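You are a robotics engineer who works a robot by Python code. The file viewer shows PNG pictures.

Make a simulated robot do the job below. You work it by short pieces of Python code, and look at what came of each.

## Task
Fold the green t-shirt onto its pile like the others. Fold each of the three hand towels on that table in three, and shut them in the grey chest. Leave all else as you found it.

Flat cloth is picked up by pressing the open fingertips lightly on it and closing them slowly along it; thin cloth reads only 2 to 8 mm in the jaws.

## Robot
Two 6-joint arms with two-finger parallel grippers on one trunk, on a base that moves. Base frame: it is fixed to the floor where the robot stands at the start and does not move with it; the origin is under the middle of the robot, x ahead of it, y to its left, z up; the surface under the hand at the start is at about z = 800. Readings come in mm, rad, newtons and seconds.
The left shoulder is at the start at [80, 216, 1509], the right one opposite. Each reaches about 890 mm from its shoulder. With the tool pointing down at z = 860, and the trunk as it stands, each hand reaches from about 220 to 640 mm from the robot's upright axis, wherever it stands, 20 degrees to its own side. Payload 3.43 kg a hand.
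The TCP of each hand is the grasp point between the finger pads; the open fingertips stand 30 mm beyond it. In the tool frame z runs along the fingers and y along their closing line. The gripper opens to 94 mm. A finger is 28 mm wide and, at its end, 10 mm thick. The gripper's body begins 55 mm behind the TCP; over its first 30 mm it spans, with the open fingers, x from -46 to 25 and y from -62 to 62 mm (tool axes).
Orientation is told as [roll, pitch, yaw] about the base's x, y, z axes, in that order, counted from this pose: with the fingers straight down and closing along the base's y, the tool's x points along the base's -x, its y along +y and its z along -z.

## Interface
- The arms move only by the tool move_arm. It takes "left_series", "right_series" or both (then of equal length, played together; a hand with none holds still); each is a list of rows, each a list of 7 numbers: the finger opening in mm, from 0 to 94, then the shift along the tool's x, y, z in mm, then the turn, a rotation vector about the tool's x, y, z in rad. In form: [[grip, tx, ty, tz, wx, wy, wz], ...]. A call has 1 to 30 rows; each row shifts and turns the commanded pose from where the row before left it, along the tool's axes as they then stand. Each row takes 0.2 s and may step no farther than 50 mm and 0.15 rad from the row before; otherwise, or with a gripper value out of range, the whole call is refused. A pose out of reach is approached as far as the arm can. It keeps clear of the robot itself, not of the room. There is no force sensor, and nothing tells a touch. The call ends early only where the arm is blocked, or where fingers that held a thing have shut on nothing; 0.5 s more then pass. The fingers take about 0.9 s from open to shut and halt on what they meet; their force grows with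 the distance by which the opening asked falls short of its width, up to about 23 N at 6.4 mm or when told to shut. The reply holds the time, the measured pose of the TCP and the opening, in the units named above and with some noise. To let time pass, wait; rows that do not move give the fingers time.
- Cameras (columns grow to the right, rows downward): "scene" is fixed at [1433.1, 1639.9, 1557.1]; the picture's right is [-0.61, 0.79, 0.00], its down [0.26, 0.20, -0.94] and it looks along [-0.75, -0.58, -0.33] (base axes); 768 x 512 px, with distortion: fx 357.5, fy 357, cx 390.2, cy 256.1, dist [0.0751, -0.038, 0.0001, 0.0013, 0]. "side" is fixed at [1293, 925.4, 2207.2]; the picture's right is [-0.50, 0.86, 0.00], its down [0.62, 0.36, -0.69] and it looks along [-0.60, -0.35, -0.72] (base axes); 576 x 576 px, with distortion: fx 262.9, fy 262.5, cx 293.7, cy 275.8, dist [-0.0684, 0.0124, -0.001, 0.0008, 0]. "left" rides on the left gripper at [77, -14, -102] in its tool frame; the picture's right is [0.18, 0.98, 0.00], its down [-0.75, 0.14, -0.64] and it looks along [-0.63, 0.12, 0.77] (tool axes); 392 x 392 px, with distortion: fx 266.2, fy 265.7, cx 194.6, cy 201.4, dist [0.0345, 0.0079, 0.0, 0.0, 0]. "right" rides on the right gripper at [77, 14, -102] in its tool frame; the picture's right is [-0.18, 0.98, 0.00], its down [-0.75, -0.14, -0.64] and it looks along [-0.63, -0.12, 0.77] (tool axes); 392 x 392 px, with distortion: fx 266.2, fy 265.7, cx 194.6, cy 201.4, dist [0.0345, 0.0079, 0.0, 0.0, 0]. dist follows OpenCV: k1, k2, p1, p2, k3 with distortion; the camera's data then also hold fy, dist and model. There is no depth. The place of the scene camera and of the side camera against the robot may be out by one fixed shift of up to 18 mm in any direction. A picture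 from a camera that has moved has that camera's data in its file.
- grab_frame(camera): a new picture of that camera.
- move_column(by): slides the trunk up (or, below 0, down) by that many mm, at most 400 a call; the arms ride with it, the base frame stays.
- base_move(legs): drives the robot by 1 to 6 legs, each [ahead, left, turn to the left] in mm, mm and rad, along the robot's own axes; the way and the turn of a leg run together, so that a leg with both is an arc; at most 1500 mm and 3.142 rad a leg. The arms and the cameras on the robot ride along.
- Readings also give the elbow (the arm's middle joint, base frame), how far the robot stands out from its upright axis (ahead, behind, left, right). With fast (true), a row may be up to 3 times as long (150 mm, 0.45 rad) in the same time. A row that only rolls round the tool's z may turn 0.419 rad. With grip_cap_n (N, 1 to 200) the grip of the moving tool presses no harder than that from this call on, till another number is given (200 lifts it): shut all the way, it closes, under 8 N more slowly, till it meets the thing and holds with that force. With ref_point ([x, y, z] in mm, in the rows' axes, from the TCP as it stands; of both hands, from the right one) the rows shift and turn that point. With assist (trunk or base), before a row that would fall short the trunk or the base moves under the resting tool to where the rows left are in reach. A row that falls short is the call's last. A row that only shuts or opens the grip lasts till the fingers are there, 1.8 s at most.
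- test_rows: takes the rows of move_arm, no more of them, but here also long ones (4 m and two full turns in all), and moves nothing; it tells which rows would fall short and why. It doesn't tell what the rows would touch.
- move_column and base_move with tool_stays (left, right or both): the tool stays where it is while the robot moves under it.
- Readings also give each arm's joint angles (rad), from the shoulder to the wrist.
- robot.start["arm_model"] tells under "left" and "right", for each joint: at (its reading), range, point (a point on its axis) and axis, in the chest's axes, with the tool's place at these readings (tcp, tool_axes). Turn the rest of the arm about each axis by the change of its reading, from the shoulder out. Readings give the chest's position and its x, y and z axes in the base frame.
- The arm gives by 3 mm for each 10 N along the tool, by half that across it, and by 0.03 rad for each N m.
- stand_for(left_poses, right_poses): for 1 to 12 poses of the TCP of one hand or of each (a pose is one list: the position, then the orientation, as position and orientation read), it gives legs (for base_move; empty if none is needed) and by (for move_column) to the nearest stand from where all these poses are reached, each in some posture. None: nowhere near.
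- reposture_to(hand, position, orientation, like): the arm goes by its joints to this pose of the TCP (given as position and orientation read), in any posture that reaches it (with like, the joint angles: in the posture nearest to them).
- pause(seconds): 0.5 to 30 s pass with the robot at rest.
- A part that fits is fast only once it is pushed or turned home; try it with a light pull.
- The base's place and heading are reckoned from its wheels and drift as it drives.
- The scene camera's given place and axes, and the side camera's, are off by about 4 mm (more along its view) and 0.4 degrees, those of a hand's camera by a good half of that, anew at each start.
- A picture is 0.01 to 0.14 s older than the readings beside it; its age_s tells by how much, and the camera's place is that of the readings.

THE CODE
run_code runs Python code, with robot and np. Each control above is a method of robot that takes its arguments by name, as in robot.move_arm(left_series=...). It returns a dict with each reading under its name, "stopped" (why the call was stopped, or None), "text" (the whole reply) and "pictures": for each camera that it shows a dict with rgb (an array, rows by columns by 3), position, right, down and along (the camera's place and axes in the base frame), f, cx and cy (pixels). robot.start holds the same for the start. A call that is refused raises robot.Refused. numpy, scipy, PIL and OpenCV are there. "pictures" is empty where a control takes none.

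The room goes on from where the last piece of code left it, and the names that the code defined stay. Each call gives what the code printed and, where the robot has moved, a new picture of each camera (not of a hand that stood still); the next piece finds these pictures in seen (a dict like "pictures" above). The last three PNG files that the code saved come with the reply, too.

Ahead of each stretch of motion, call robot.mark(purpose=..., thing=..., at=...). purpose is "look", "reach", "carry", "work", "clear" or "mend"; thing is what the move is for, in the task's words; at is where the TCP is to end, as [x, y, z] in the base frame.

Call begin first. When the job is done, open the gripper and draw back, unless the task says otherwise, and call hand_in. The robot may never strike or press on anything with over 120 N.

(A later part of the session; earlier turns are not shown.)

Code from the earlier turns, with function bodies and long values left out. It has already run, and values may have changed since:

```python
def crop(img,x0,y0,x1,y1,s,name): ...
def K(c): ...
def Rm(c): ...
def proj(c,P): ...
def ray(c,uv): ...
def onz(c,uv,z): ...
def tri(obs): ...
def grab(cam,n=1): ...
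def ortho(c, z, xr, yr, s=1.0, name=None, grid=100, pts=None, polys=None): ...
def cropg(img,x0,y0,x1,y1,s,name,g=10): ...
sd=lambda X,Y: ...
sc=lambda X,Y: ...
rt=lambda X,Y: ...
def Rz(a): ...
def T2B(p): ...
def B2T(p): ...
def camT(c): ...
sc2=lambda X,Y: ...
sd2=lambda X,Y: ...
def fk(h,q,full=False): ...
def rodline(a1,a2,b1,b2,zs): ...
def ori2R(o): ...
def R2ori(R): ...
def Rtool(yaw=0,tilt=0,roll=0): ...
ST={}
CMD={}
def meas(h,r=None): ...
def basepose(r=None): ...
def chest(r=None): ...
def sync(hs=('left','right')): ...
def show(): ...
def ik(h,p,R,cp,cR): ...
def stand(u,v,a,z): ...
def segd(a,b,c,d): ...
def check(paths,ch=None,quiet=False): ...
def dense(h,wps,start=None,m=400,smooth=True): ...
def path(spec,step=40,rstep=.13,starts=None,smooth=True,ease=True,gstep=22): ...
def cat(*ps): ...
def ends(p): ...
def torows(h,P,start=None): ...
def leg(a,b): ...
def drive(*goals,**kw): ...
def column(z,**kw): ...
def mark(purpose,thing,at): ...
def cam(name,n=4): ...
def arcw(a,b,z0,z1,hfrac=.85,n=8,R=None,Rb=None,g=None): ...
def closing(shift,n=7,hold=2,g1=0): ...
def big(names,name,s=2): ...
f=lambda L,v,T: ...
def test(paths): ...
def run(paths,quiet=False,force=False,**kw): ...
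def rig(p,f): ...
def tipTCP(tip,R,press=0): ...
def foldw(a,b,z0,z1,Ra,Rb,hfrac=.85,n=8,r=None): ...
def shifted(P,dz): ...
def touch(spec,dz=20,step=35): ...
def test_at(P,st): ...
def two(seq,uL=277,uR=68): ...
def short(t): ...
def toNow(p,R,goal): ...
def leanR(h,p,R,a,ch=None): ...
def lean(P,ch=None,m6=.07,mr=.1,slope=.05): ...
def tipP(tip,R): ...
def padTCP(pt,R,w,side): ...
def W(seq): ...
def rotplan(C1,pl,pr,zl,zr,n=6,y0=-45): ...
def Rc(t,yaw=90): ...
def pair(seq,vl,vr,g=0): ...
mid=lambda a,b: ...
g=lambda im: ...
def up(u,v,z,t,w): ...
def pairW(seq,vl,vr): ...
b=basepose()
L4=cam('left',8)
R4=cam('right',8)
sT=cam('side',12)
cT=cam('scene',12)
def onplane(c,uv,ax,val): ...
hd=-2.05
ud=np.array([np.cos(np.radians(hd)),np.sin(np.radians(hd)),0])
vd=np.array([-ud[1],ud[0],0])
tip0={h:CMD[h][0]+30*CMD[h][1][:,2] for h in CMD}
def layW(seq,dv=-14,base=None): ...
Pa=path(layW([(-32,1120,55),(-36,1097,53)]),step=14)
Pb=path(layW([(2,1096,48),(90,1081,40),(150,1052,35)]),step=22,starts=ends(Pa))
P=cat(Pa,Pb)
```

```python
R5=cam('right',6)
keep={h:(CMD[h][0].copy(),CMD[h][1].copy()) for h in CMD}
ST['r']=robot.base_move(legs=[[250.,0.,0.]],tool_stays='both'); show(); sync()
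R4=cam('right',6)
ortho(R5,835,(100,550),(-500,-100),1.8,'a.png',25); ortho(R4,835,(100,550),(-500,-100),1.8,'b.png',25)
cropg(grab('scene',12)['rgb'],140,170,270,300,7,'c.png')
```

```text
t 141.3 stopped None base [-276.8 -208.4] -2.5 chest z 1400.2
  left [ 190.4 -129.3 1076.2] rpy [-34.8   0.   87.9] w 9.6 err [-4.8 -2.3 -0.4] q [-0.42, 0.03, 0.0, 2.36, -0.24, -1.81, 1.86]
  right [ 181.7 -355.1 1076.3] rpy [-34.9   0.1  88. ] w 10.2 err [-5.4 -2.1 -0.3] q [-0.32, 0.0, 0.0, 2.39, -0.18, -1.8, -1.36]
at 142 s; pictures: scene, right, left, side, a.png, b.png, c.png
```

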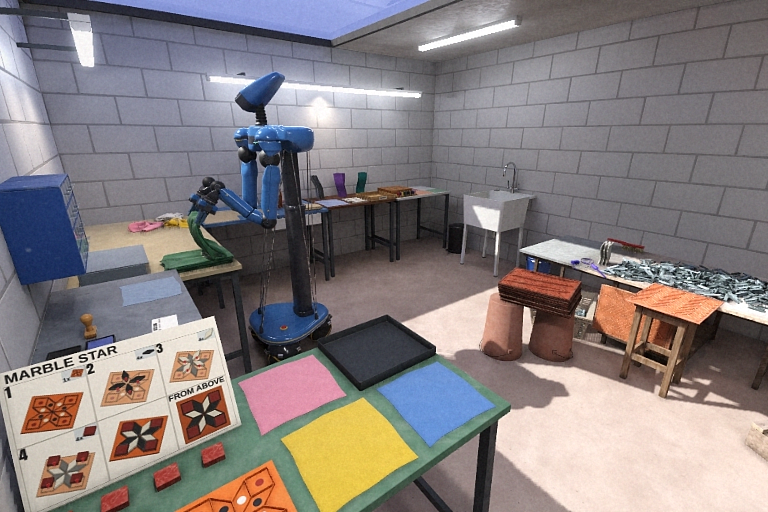

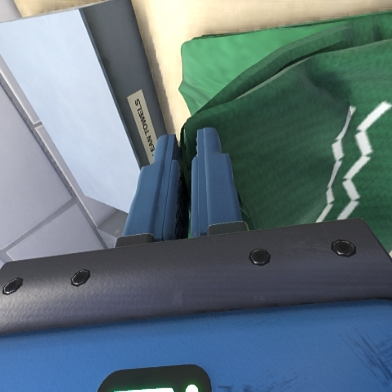

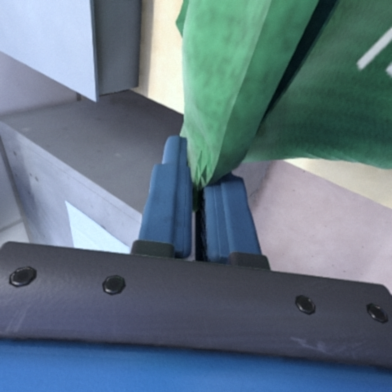

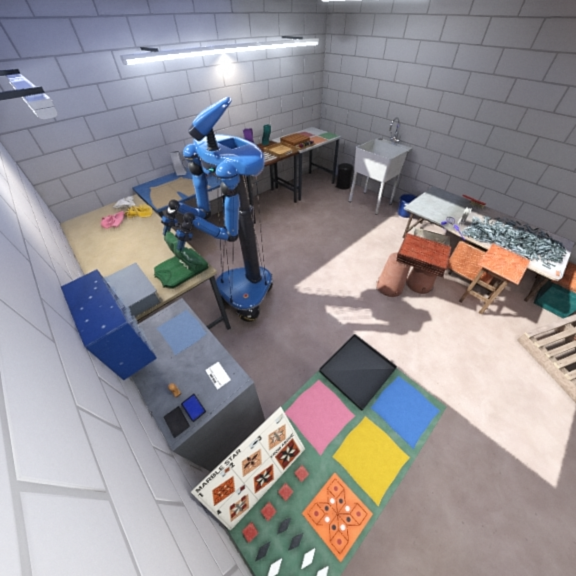

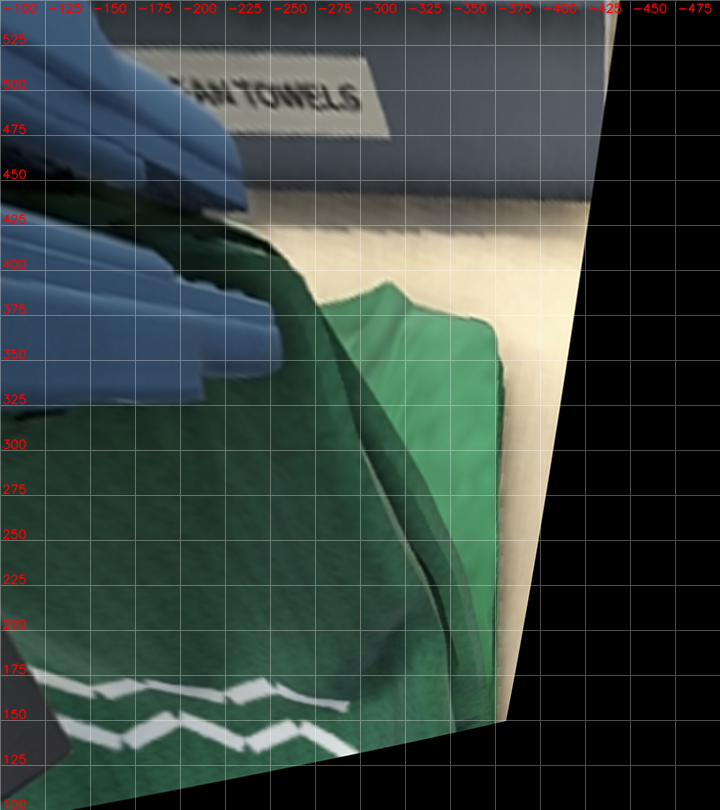

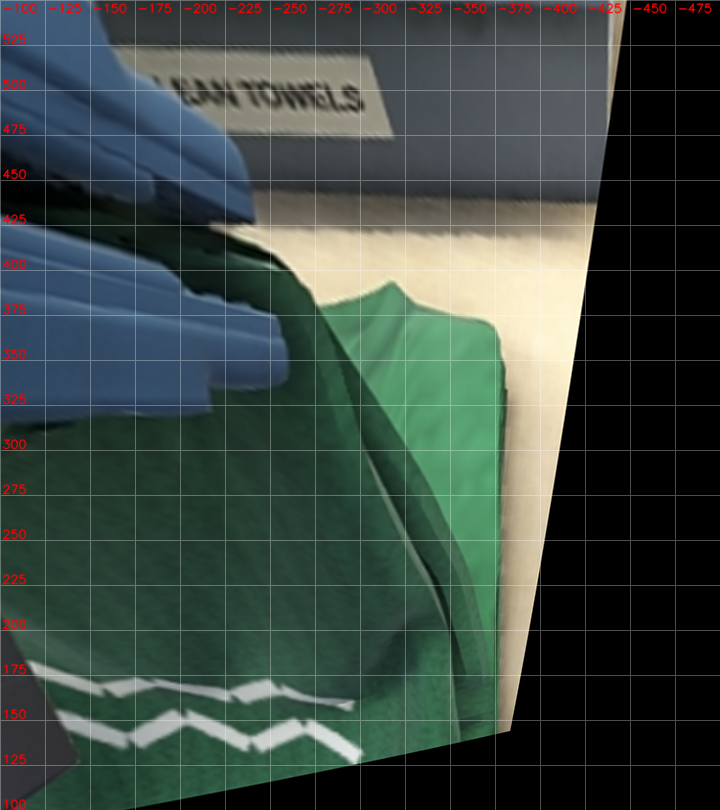

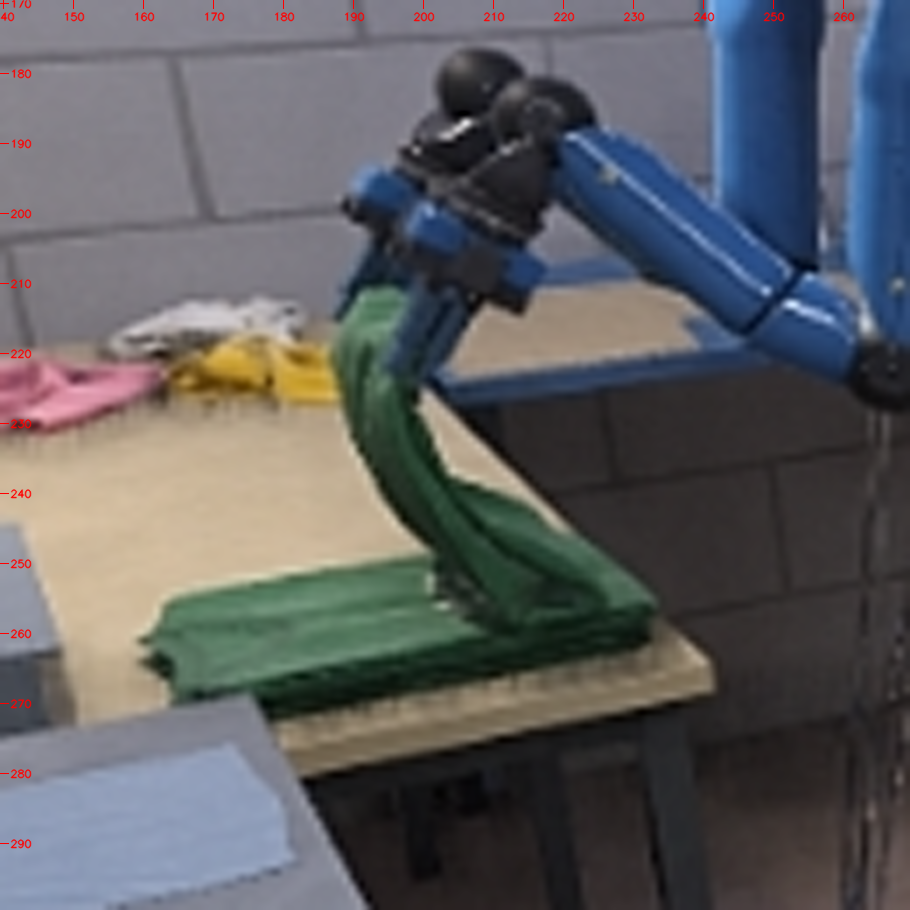

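```python
mark('mend','green t-shirt',(60,-125,1150))
column(1475)
cT=cam('scene',12); cropg(cT['rgb'],140,170,270,300,7,'c.png')
cropg(grab('side',12)['rgb'],130,180,250,310,7,'b.png')
```

```text
t 143.1 stopped None base [-277.  -208.3] -2.5 chest z 1474.6
  left [ 189.6 -129.  1150.9] rpy [-34.9   0.   87.9] w 9.6 err [0. 0. 0.] q [-0.41, 0.03, 0.0, 2.36, -0.24, -1.81, 1.86]
  right [ 181.2 -354.9 1151. ] rpy [-34.9   0.   88. ] w 10.2 err [0. 0. 0.] q [-0.32, 0.0, 0.0, 2.39, -0.18, -1.8, -1.36]
at 144 s; pictures: scene, right, left, side, c.png, b.png
```

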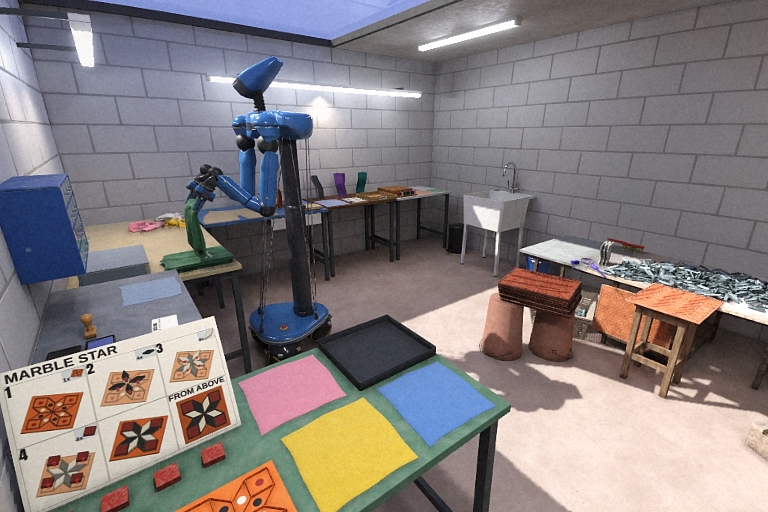

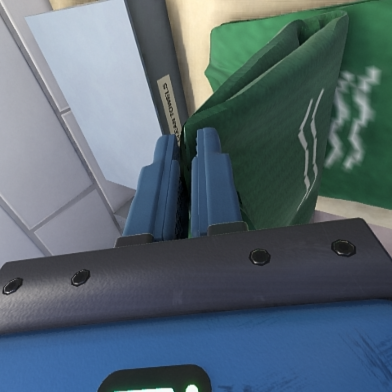

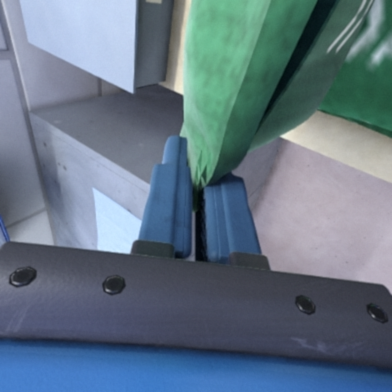

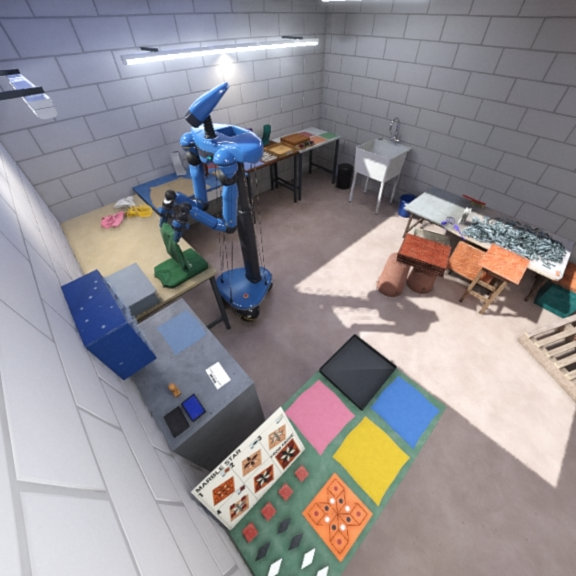

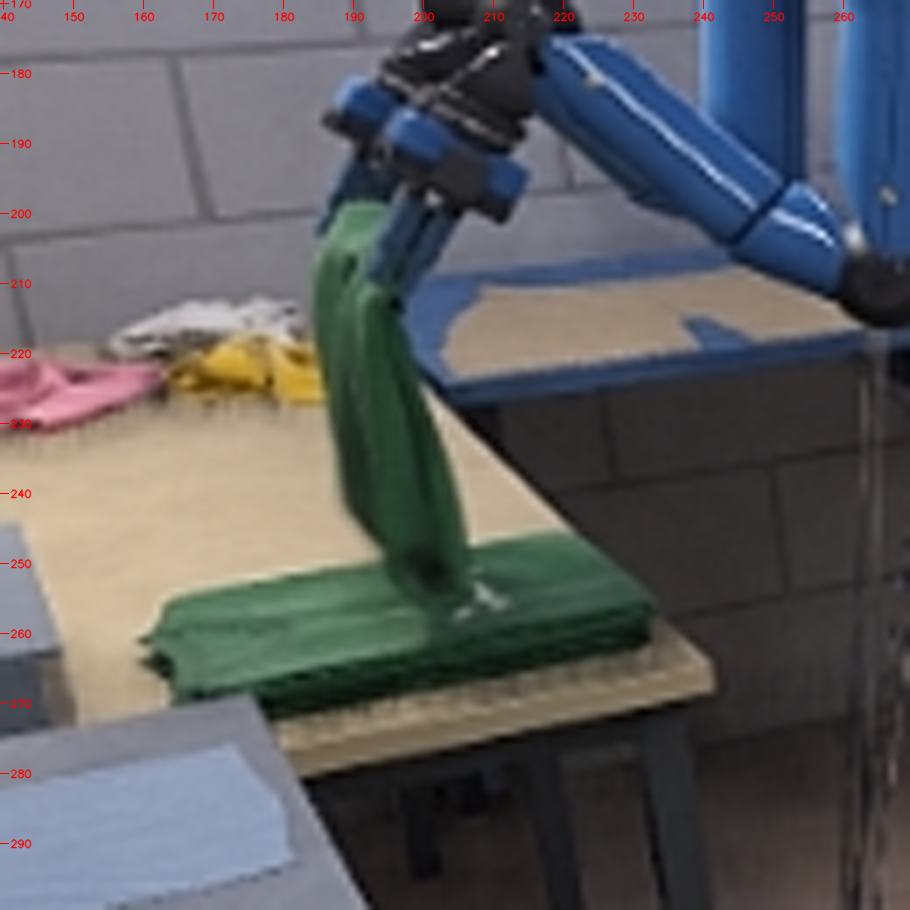

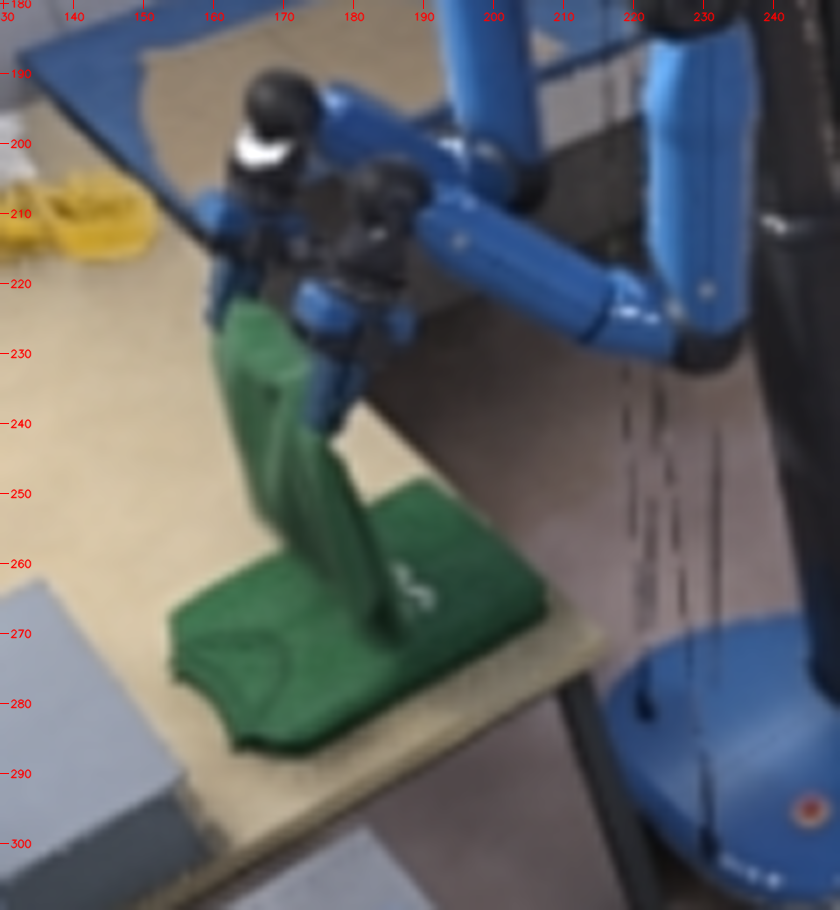

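```python
print('nose',onplane(cT,[(201.7,254.5)],1,-80))
ST['r']=robot.base_move(legs=[[-180.,0.,0.]]); sync(); show()
column(1420)
cT=cam('scene',12); cropg(cT['rgb'],140,170,270,300,7,'c.png')
cropg(grab('side',12)['rgb'],130,180,250,310,7,'b.png')
```

```text
nose [[187.2 -80.  876.9]]
t 147.1 stopped None base [-457.6 -199.5] -2.3 chest z 1474.7
  left [   8.4 -120.8 1152.3] rpy [-35.    0.   87.8] w 9.6 err [0. 0. 0.] q [-0.41, 0.03, 0.0, 2.36, -0.24, -1.81, 1.86]
  right [  -0.5 -346.9 1152.4] rpy [-35.1   0.   88. ] w 10.2 err [0. 0. 0.] q [-0.32, 0.0, 0.0, 2.39, -0.18, -1.8, -1.36]
t 148.4 stopped None base [-457.2 -199.6] -2.3 chest z 1420.2
  left [  11.2 -121.2 1097.1] rpy [-34.9   0.   87.8] w 9.6 err [0. 0. 0.] q [-0.42, 0.03, 0.0, 2.36, -0.24, -1.81, 1.86]
  right [   2.3 -346.7 1097.3] rpy [-35.   0.  88.] w 10.2 err [0. 0. 0.] q [-0.32, 0.0, 0.0, 2.39, -0.18, -1.8, -1.36]
at 149 s; pictures: scene, right, left, side, c.png, b.png
```

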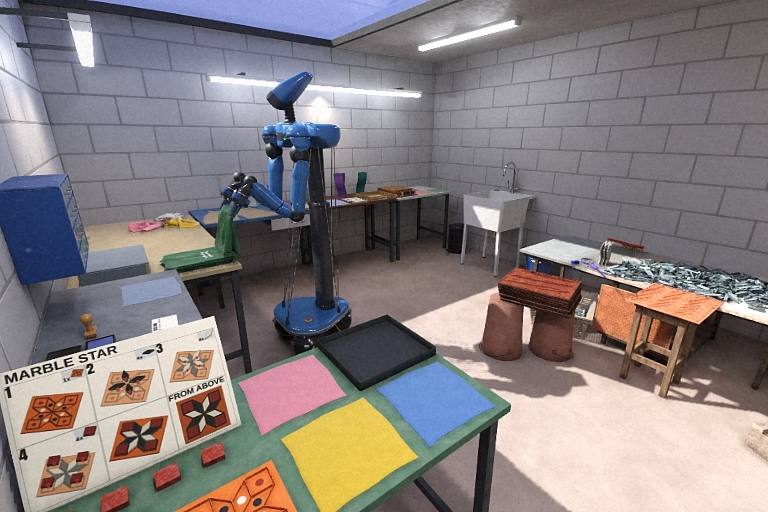

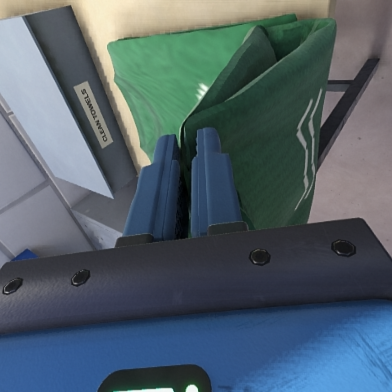

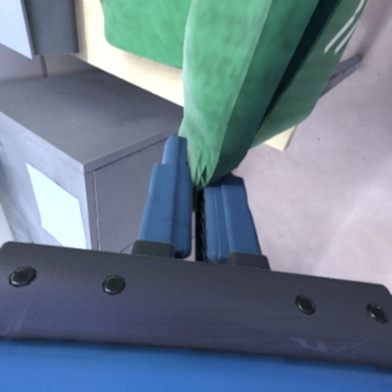

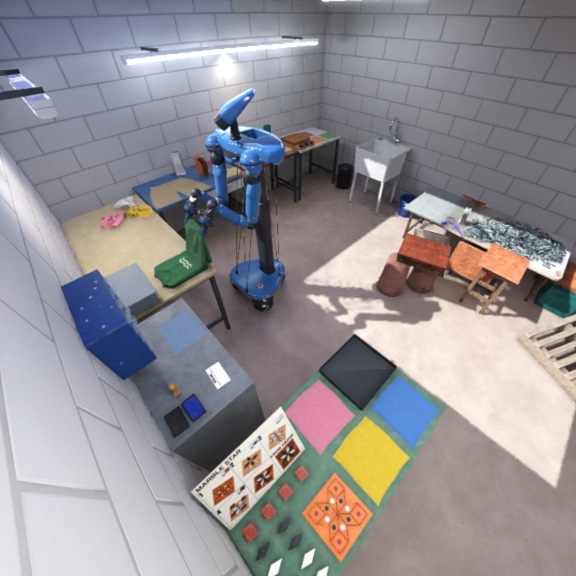

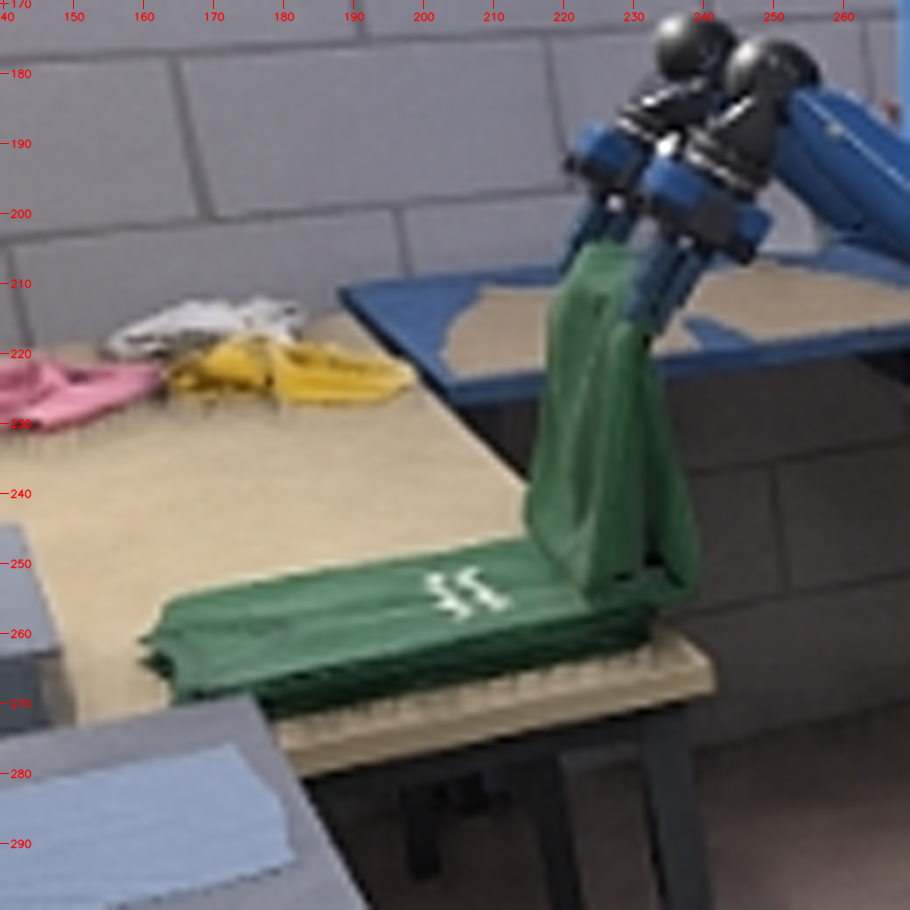

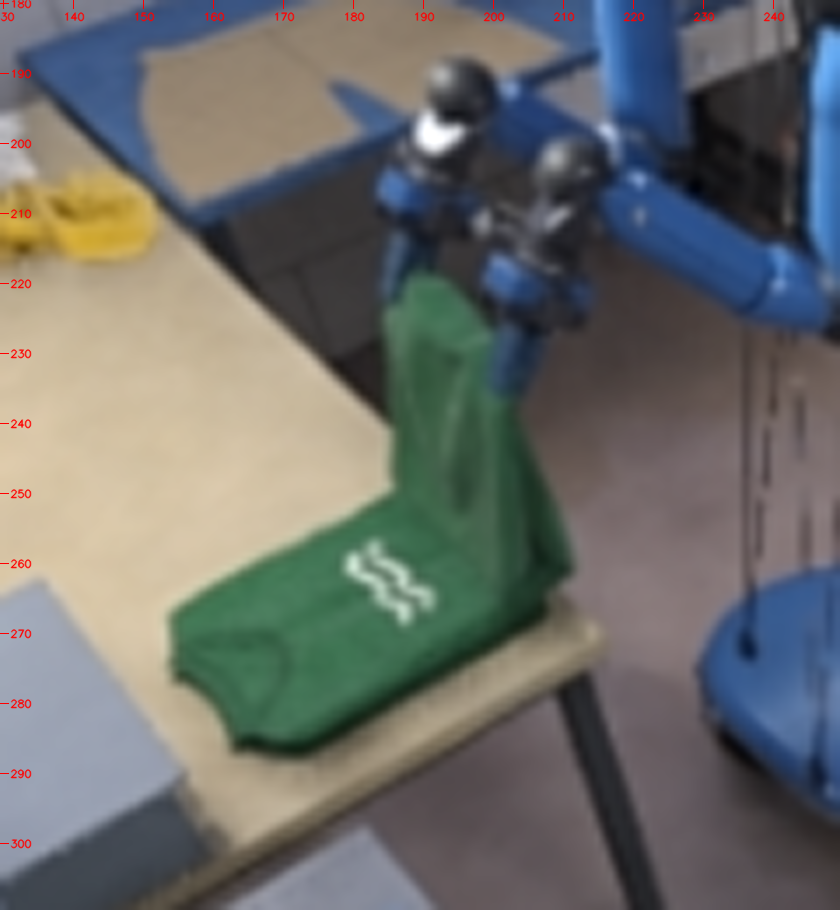

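```python
tip0={h:CMD[h][0]+30*CMD[h][1][:,2] for h in CMD}; u0=np.mean([tip0[h][0] for h in tip0])
def layU(seq): return layW([(u-u0,z,t) for u,z,t in seq],dv=0)
mark('carry','green t-shirt',(355,-132,893))
P=path(layU([(112,1074,32),(192,1062,29),(245,1038,26)]),step=24)
print(check(P)); run(P)
ST['r']=robot.base_move(legs=[[198.,0.,0.]],tool_stays='both'); show(); sync()
cT=cam('scene',12); cropg(cT['rgb'],140,170,270,300,7,'c.png')
ortho(cam('right',6),835,(100,550),(-500,-100),1.8,'b.png',25)
```

```text
left 11 rows {'q4': (0.24, 0), 'q6': (0.19, 0)} elbow z 1061
right 11 rows {'q4': (0.21, 0), 'q6': (0.2, 1)} elbow z 1060
arm gap 149 at 5
{'left': 0.19, 'right': 0.2, 'gap': np.float64(149.35659217697642)}
t 151.8 stopped None base [-457.2 -199.5] -2.3 chest z 1420.2
  left [ 235.7 -128.3 1063.9] rpy [-25.8   0.1  87.9] w 9.6 err [-0.4  1.  -1.1] q [-0.22, 0.59, 0.0, 1.45, -0.1, -1.6, 1.77]
  right [ 226.7 -354.7 1064.2] rpy [-25.9   0.3  88.2] w 10.2 err [-0.6  0.1 -0.8] q [-0.17, 0.58, 0.0, 1.47, -0.07, -1.6, -1.43]
t 156.5 stopped None base [-263.1 -208.8] -2.5 chest z 1420.2
  left [ 233.5 -129.4 1064.1] rpy [-25.8   0.1  87.8] w 9.6 err [-2.6 -0.1 -0.9] q [-0.35, 0.12, 0.0, 2.18, -0.16, -1.87, 1.84]
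  right [ 224.7 -355.5 1064.2] rpy [-25.9   0.3  88. ] w 10.2 err [-2.6 -0.7 -0.8] q [-0.27, 0.1, 0.0, 2.2, -0.12, -1.86, -1.37]
at 157 s; pictures: scene, right, left, side, c.png, b.png
```

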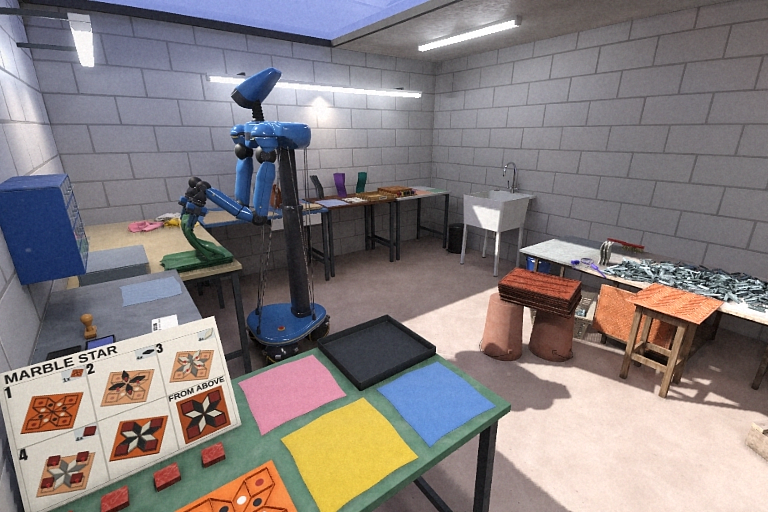

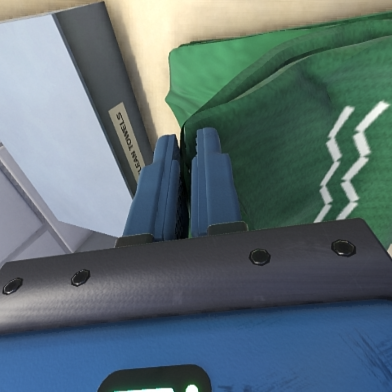

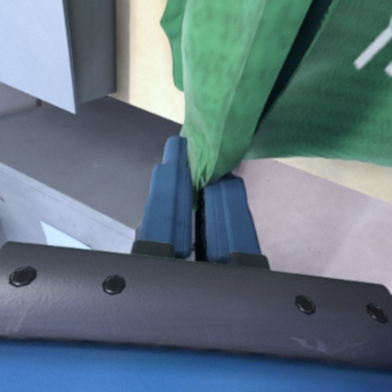

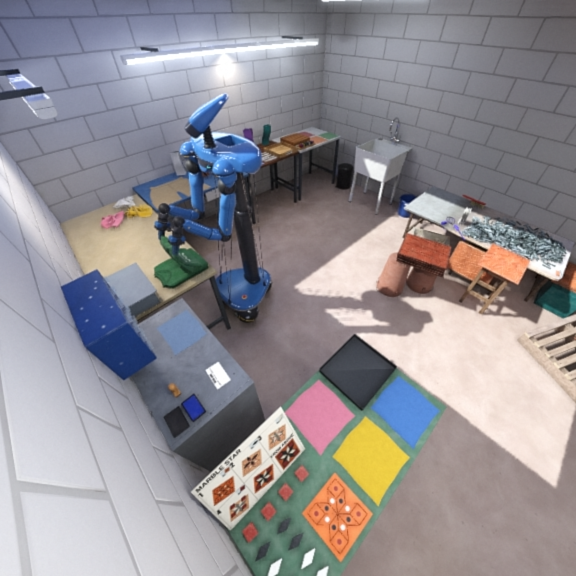

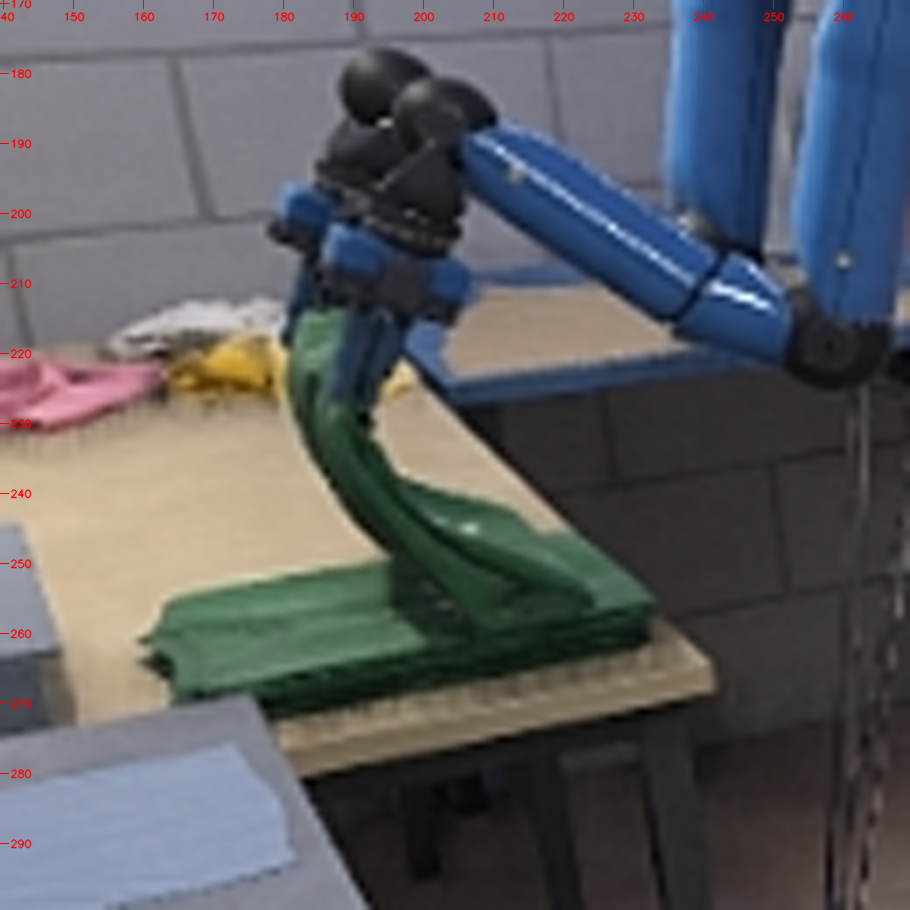

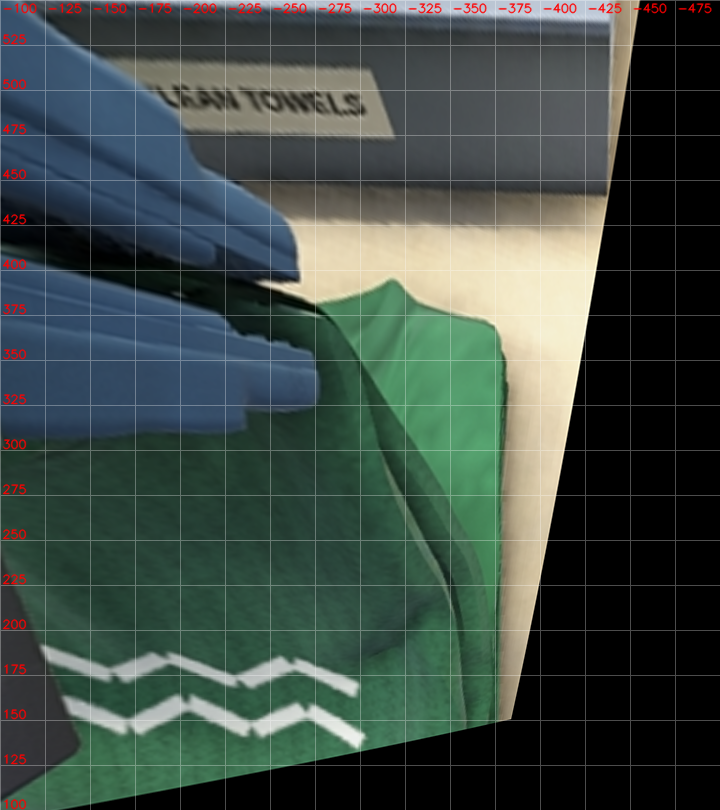

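```python
px=lambda X,Y:(140+X/7-.5,170+Y/7-.5)
pts=dict(nose=(596,603),kink=(472,632),o1=(400,545),o2=(345,470),tip=(342,408),i1=(520,555),i2=(420,490),pileNL=(653,605),pileFL=(175,690))
for n,p in pts.items(): print(n,onplane(cT,[px(*p)],1,-80 if n!='tip' else -100))
print(CMD['left'][0]+30*CMD['left'][1][:,2])
```

```text
nose [[ 70.2 -80.  845.5]]
kink [[166.  -80.  839.9]]
o1 [[205.4 -80.  923.5]]
o2 [[233.  -80.  991.4]]
tip [[ 224.3 -100.  1036.5]]
i1 [[121.  -80.  898.5]]
i2 [[184.2 -80.  966.2]]
pileNL [[ 26.2 -80.  834.5]]
pileFL [[374.1 -80.  837. ]]
[ 246.6 -130.  1037.1]
at 157 s; pictures: none, as the robot has not moved
```

```python
tip0={h:CMD[h][0]+30*CMD[h][1][:,2] for h in CMD}; u0=np.mean([tip0[h][0] for h in tip0])
P=path(layU([(295,995,17),(348,932,7),(378,885,1),(386,862,-1)]),step=22)
mark('carry','green t-shirt',P['left'][-1][0])
print(check(P)); run(P)
big(['left','right'],'a.png')
cT=cam('scene',12); cropg(cT['rgb'],140,170,270,300,7,'c.png')
ortho(cam('side',12),850,(-50,500),(-450,50),1.5,'b.png',50)
```

```text
left 12 rows {'reach': (0.17, 11), 'q6': (0.14, 0)} elbow z 1067
right 12 rows {'reach': (0.19, 11), 'q6': (0.14, 0)} elbow z 1066
arm gap 150 at 0
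{'left': 0.14, 'right': 0.14, 'gap': np.float64(149.82867276647153)}
t 159.8 stopped None base [-263.2 -208.7] -2.5 chest z 1420.2
  left [ 390.9 -135.2  893.2] rpy [ 1.  -0.1 87.9] w 9.2 err [ 0.  -0.   1.2] q [-0.2, 0.75, 0.0, 0.67, 0.0, -1.44, 1.78]
  right [ 382.3 -361.4  892.1] rpy [ 1.  -0.1 87.9] w 9.9 err [ 0.2 -0.2  0.1] q [-0.16, 0.74, 0.0, 0.69, 0.0, -1.45, -1.42]
at 160 s; pictures: scene, right, left, side, a.png, c.png, b.png
```

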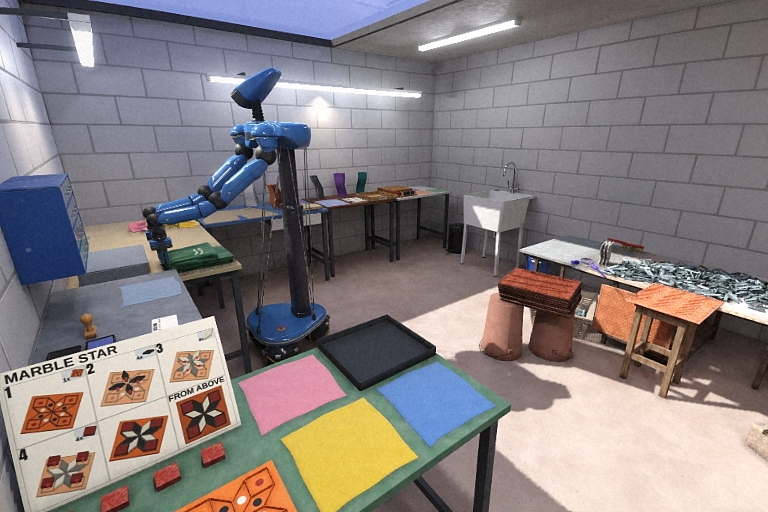

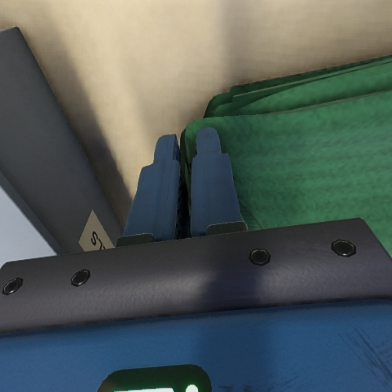

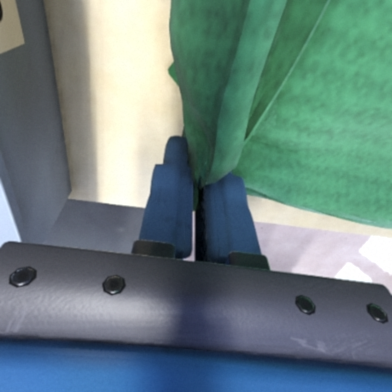

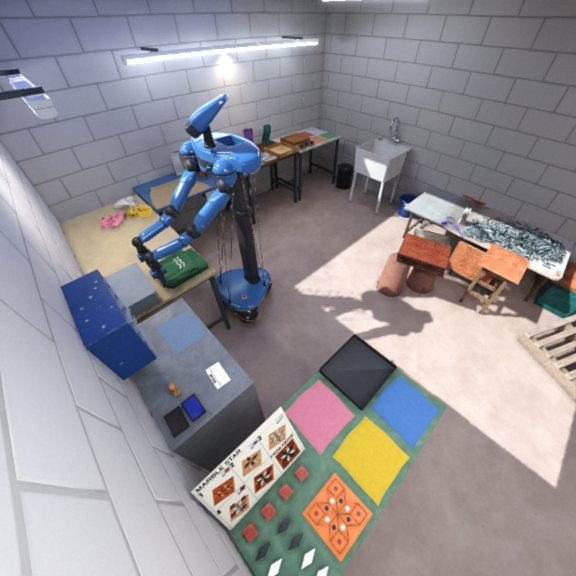

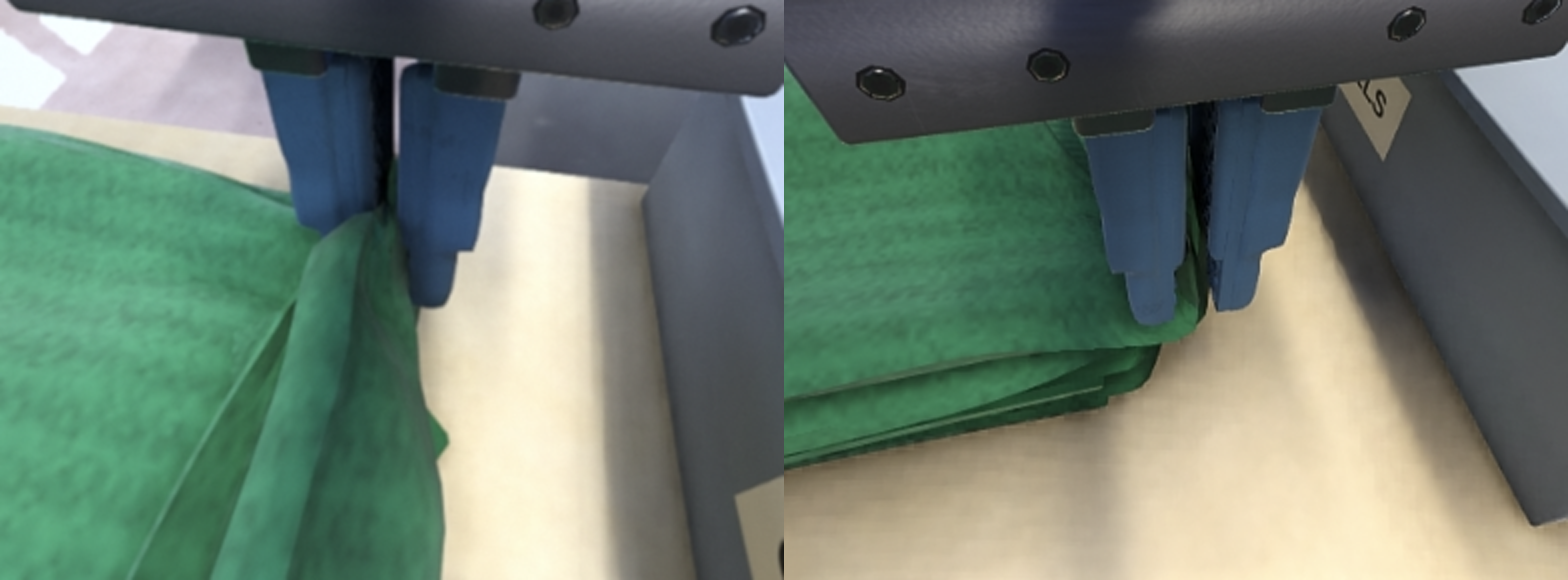

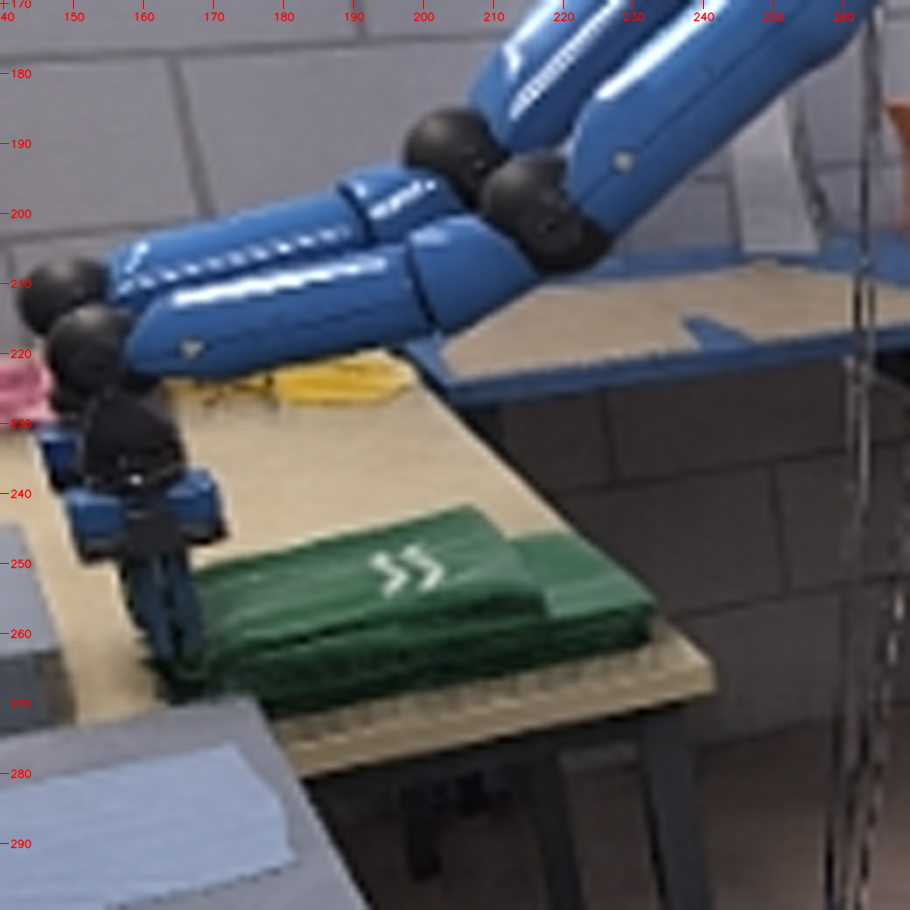

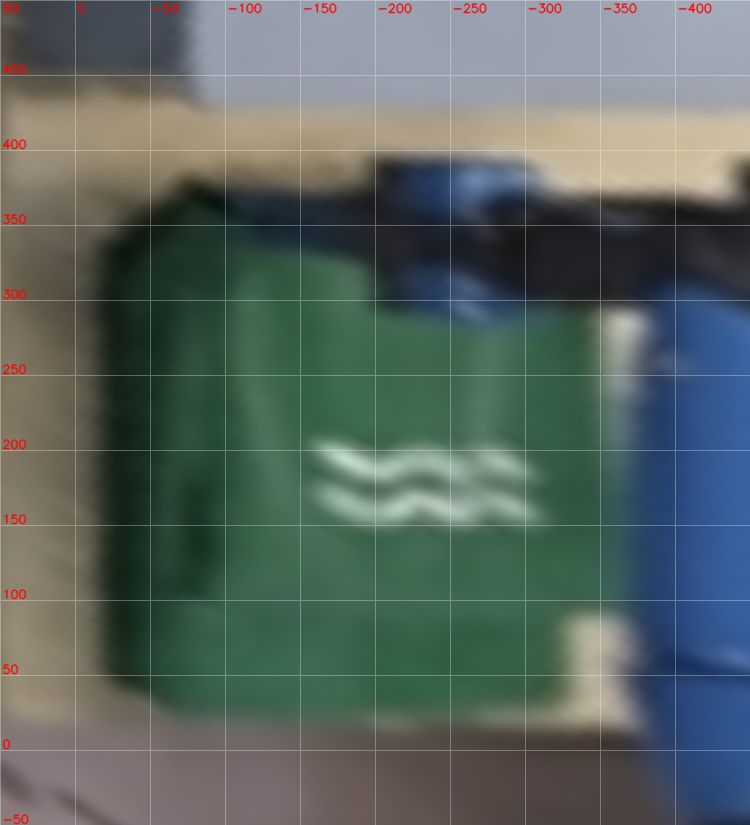

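```python
def near(u,v,z,t,w):
    R=Rtool(90+hd,0,-t); return (padTCP((u,v,z),R,w,+1),R,w)
vL=CMD['left'][0][1]; vR=CMD['right'][0][1]
mark('clear','green t-shirt',(280,vL,960))
Pa=path({'left':[near(386,vL,862,4,20),near(392,vL,863,8,36)],'right':[near(378,vR,862,4,20),near(384,vR,863,8,36)]},gstep=10,ease=False)
Pb=path({'left':[near(402,vL,872,12,36),near(398,vL,925,10,36),near(290,vL,950,8,30)],'right':[near(394,vR,872,12,36),near(390,vR,925,10,36),near(282,vR,950,8,30)]},starts=ends(Pa),step=28)
P=cat(Pa,Pb); print(check(P)); run(P)
big(['left','right'],'a.png')
cT=cam('scene',12); cropg(cT['rgb'],140,170,270,300,7,'c.png')
cropg(grab('side',12)['rgb'],130,200,230,310,8,'b.png')
```

```text
left 12 rows {'reach': (0.23, 0), 'q6': (0.16, 11)} elbow z 1093
right 12 rows {'reach': (0.25, 0), 'q6': (0.16, 11)} elbow z 1091
arm gap 150 at 2
{'left': 0.16, 'right': 0.16, 'gap': np.float64(149.84218955181908)}
t 162.9 stopped None base [-263.2 -208.7] -2.5 chest z 1420.2
  left [ 300.8 -136.2  982.1] rpy [-8.2 -0.1 87.9] w 30.4 err [ 0.1 -0.7  0.3] q [-0.26, 0.35, 0.0, 1.63, -0.04, -1.84, 1.83]
  right [ 292.3 -361.7  981.5] rpy [-8.3  0.1 88. ] w 31.0 err [-0.4 -0.1 -0.3] q [-0.19, 0.33, 0.0, 1.65, -0.03, -1.84, -1.4]
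at 163 s; pictures: scene, right, left, side, a.png, c.png, b.png
```

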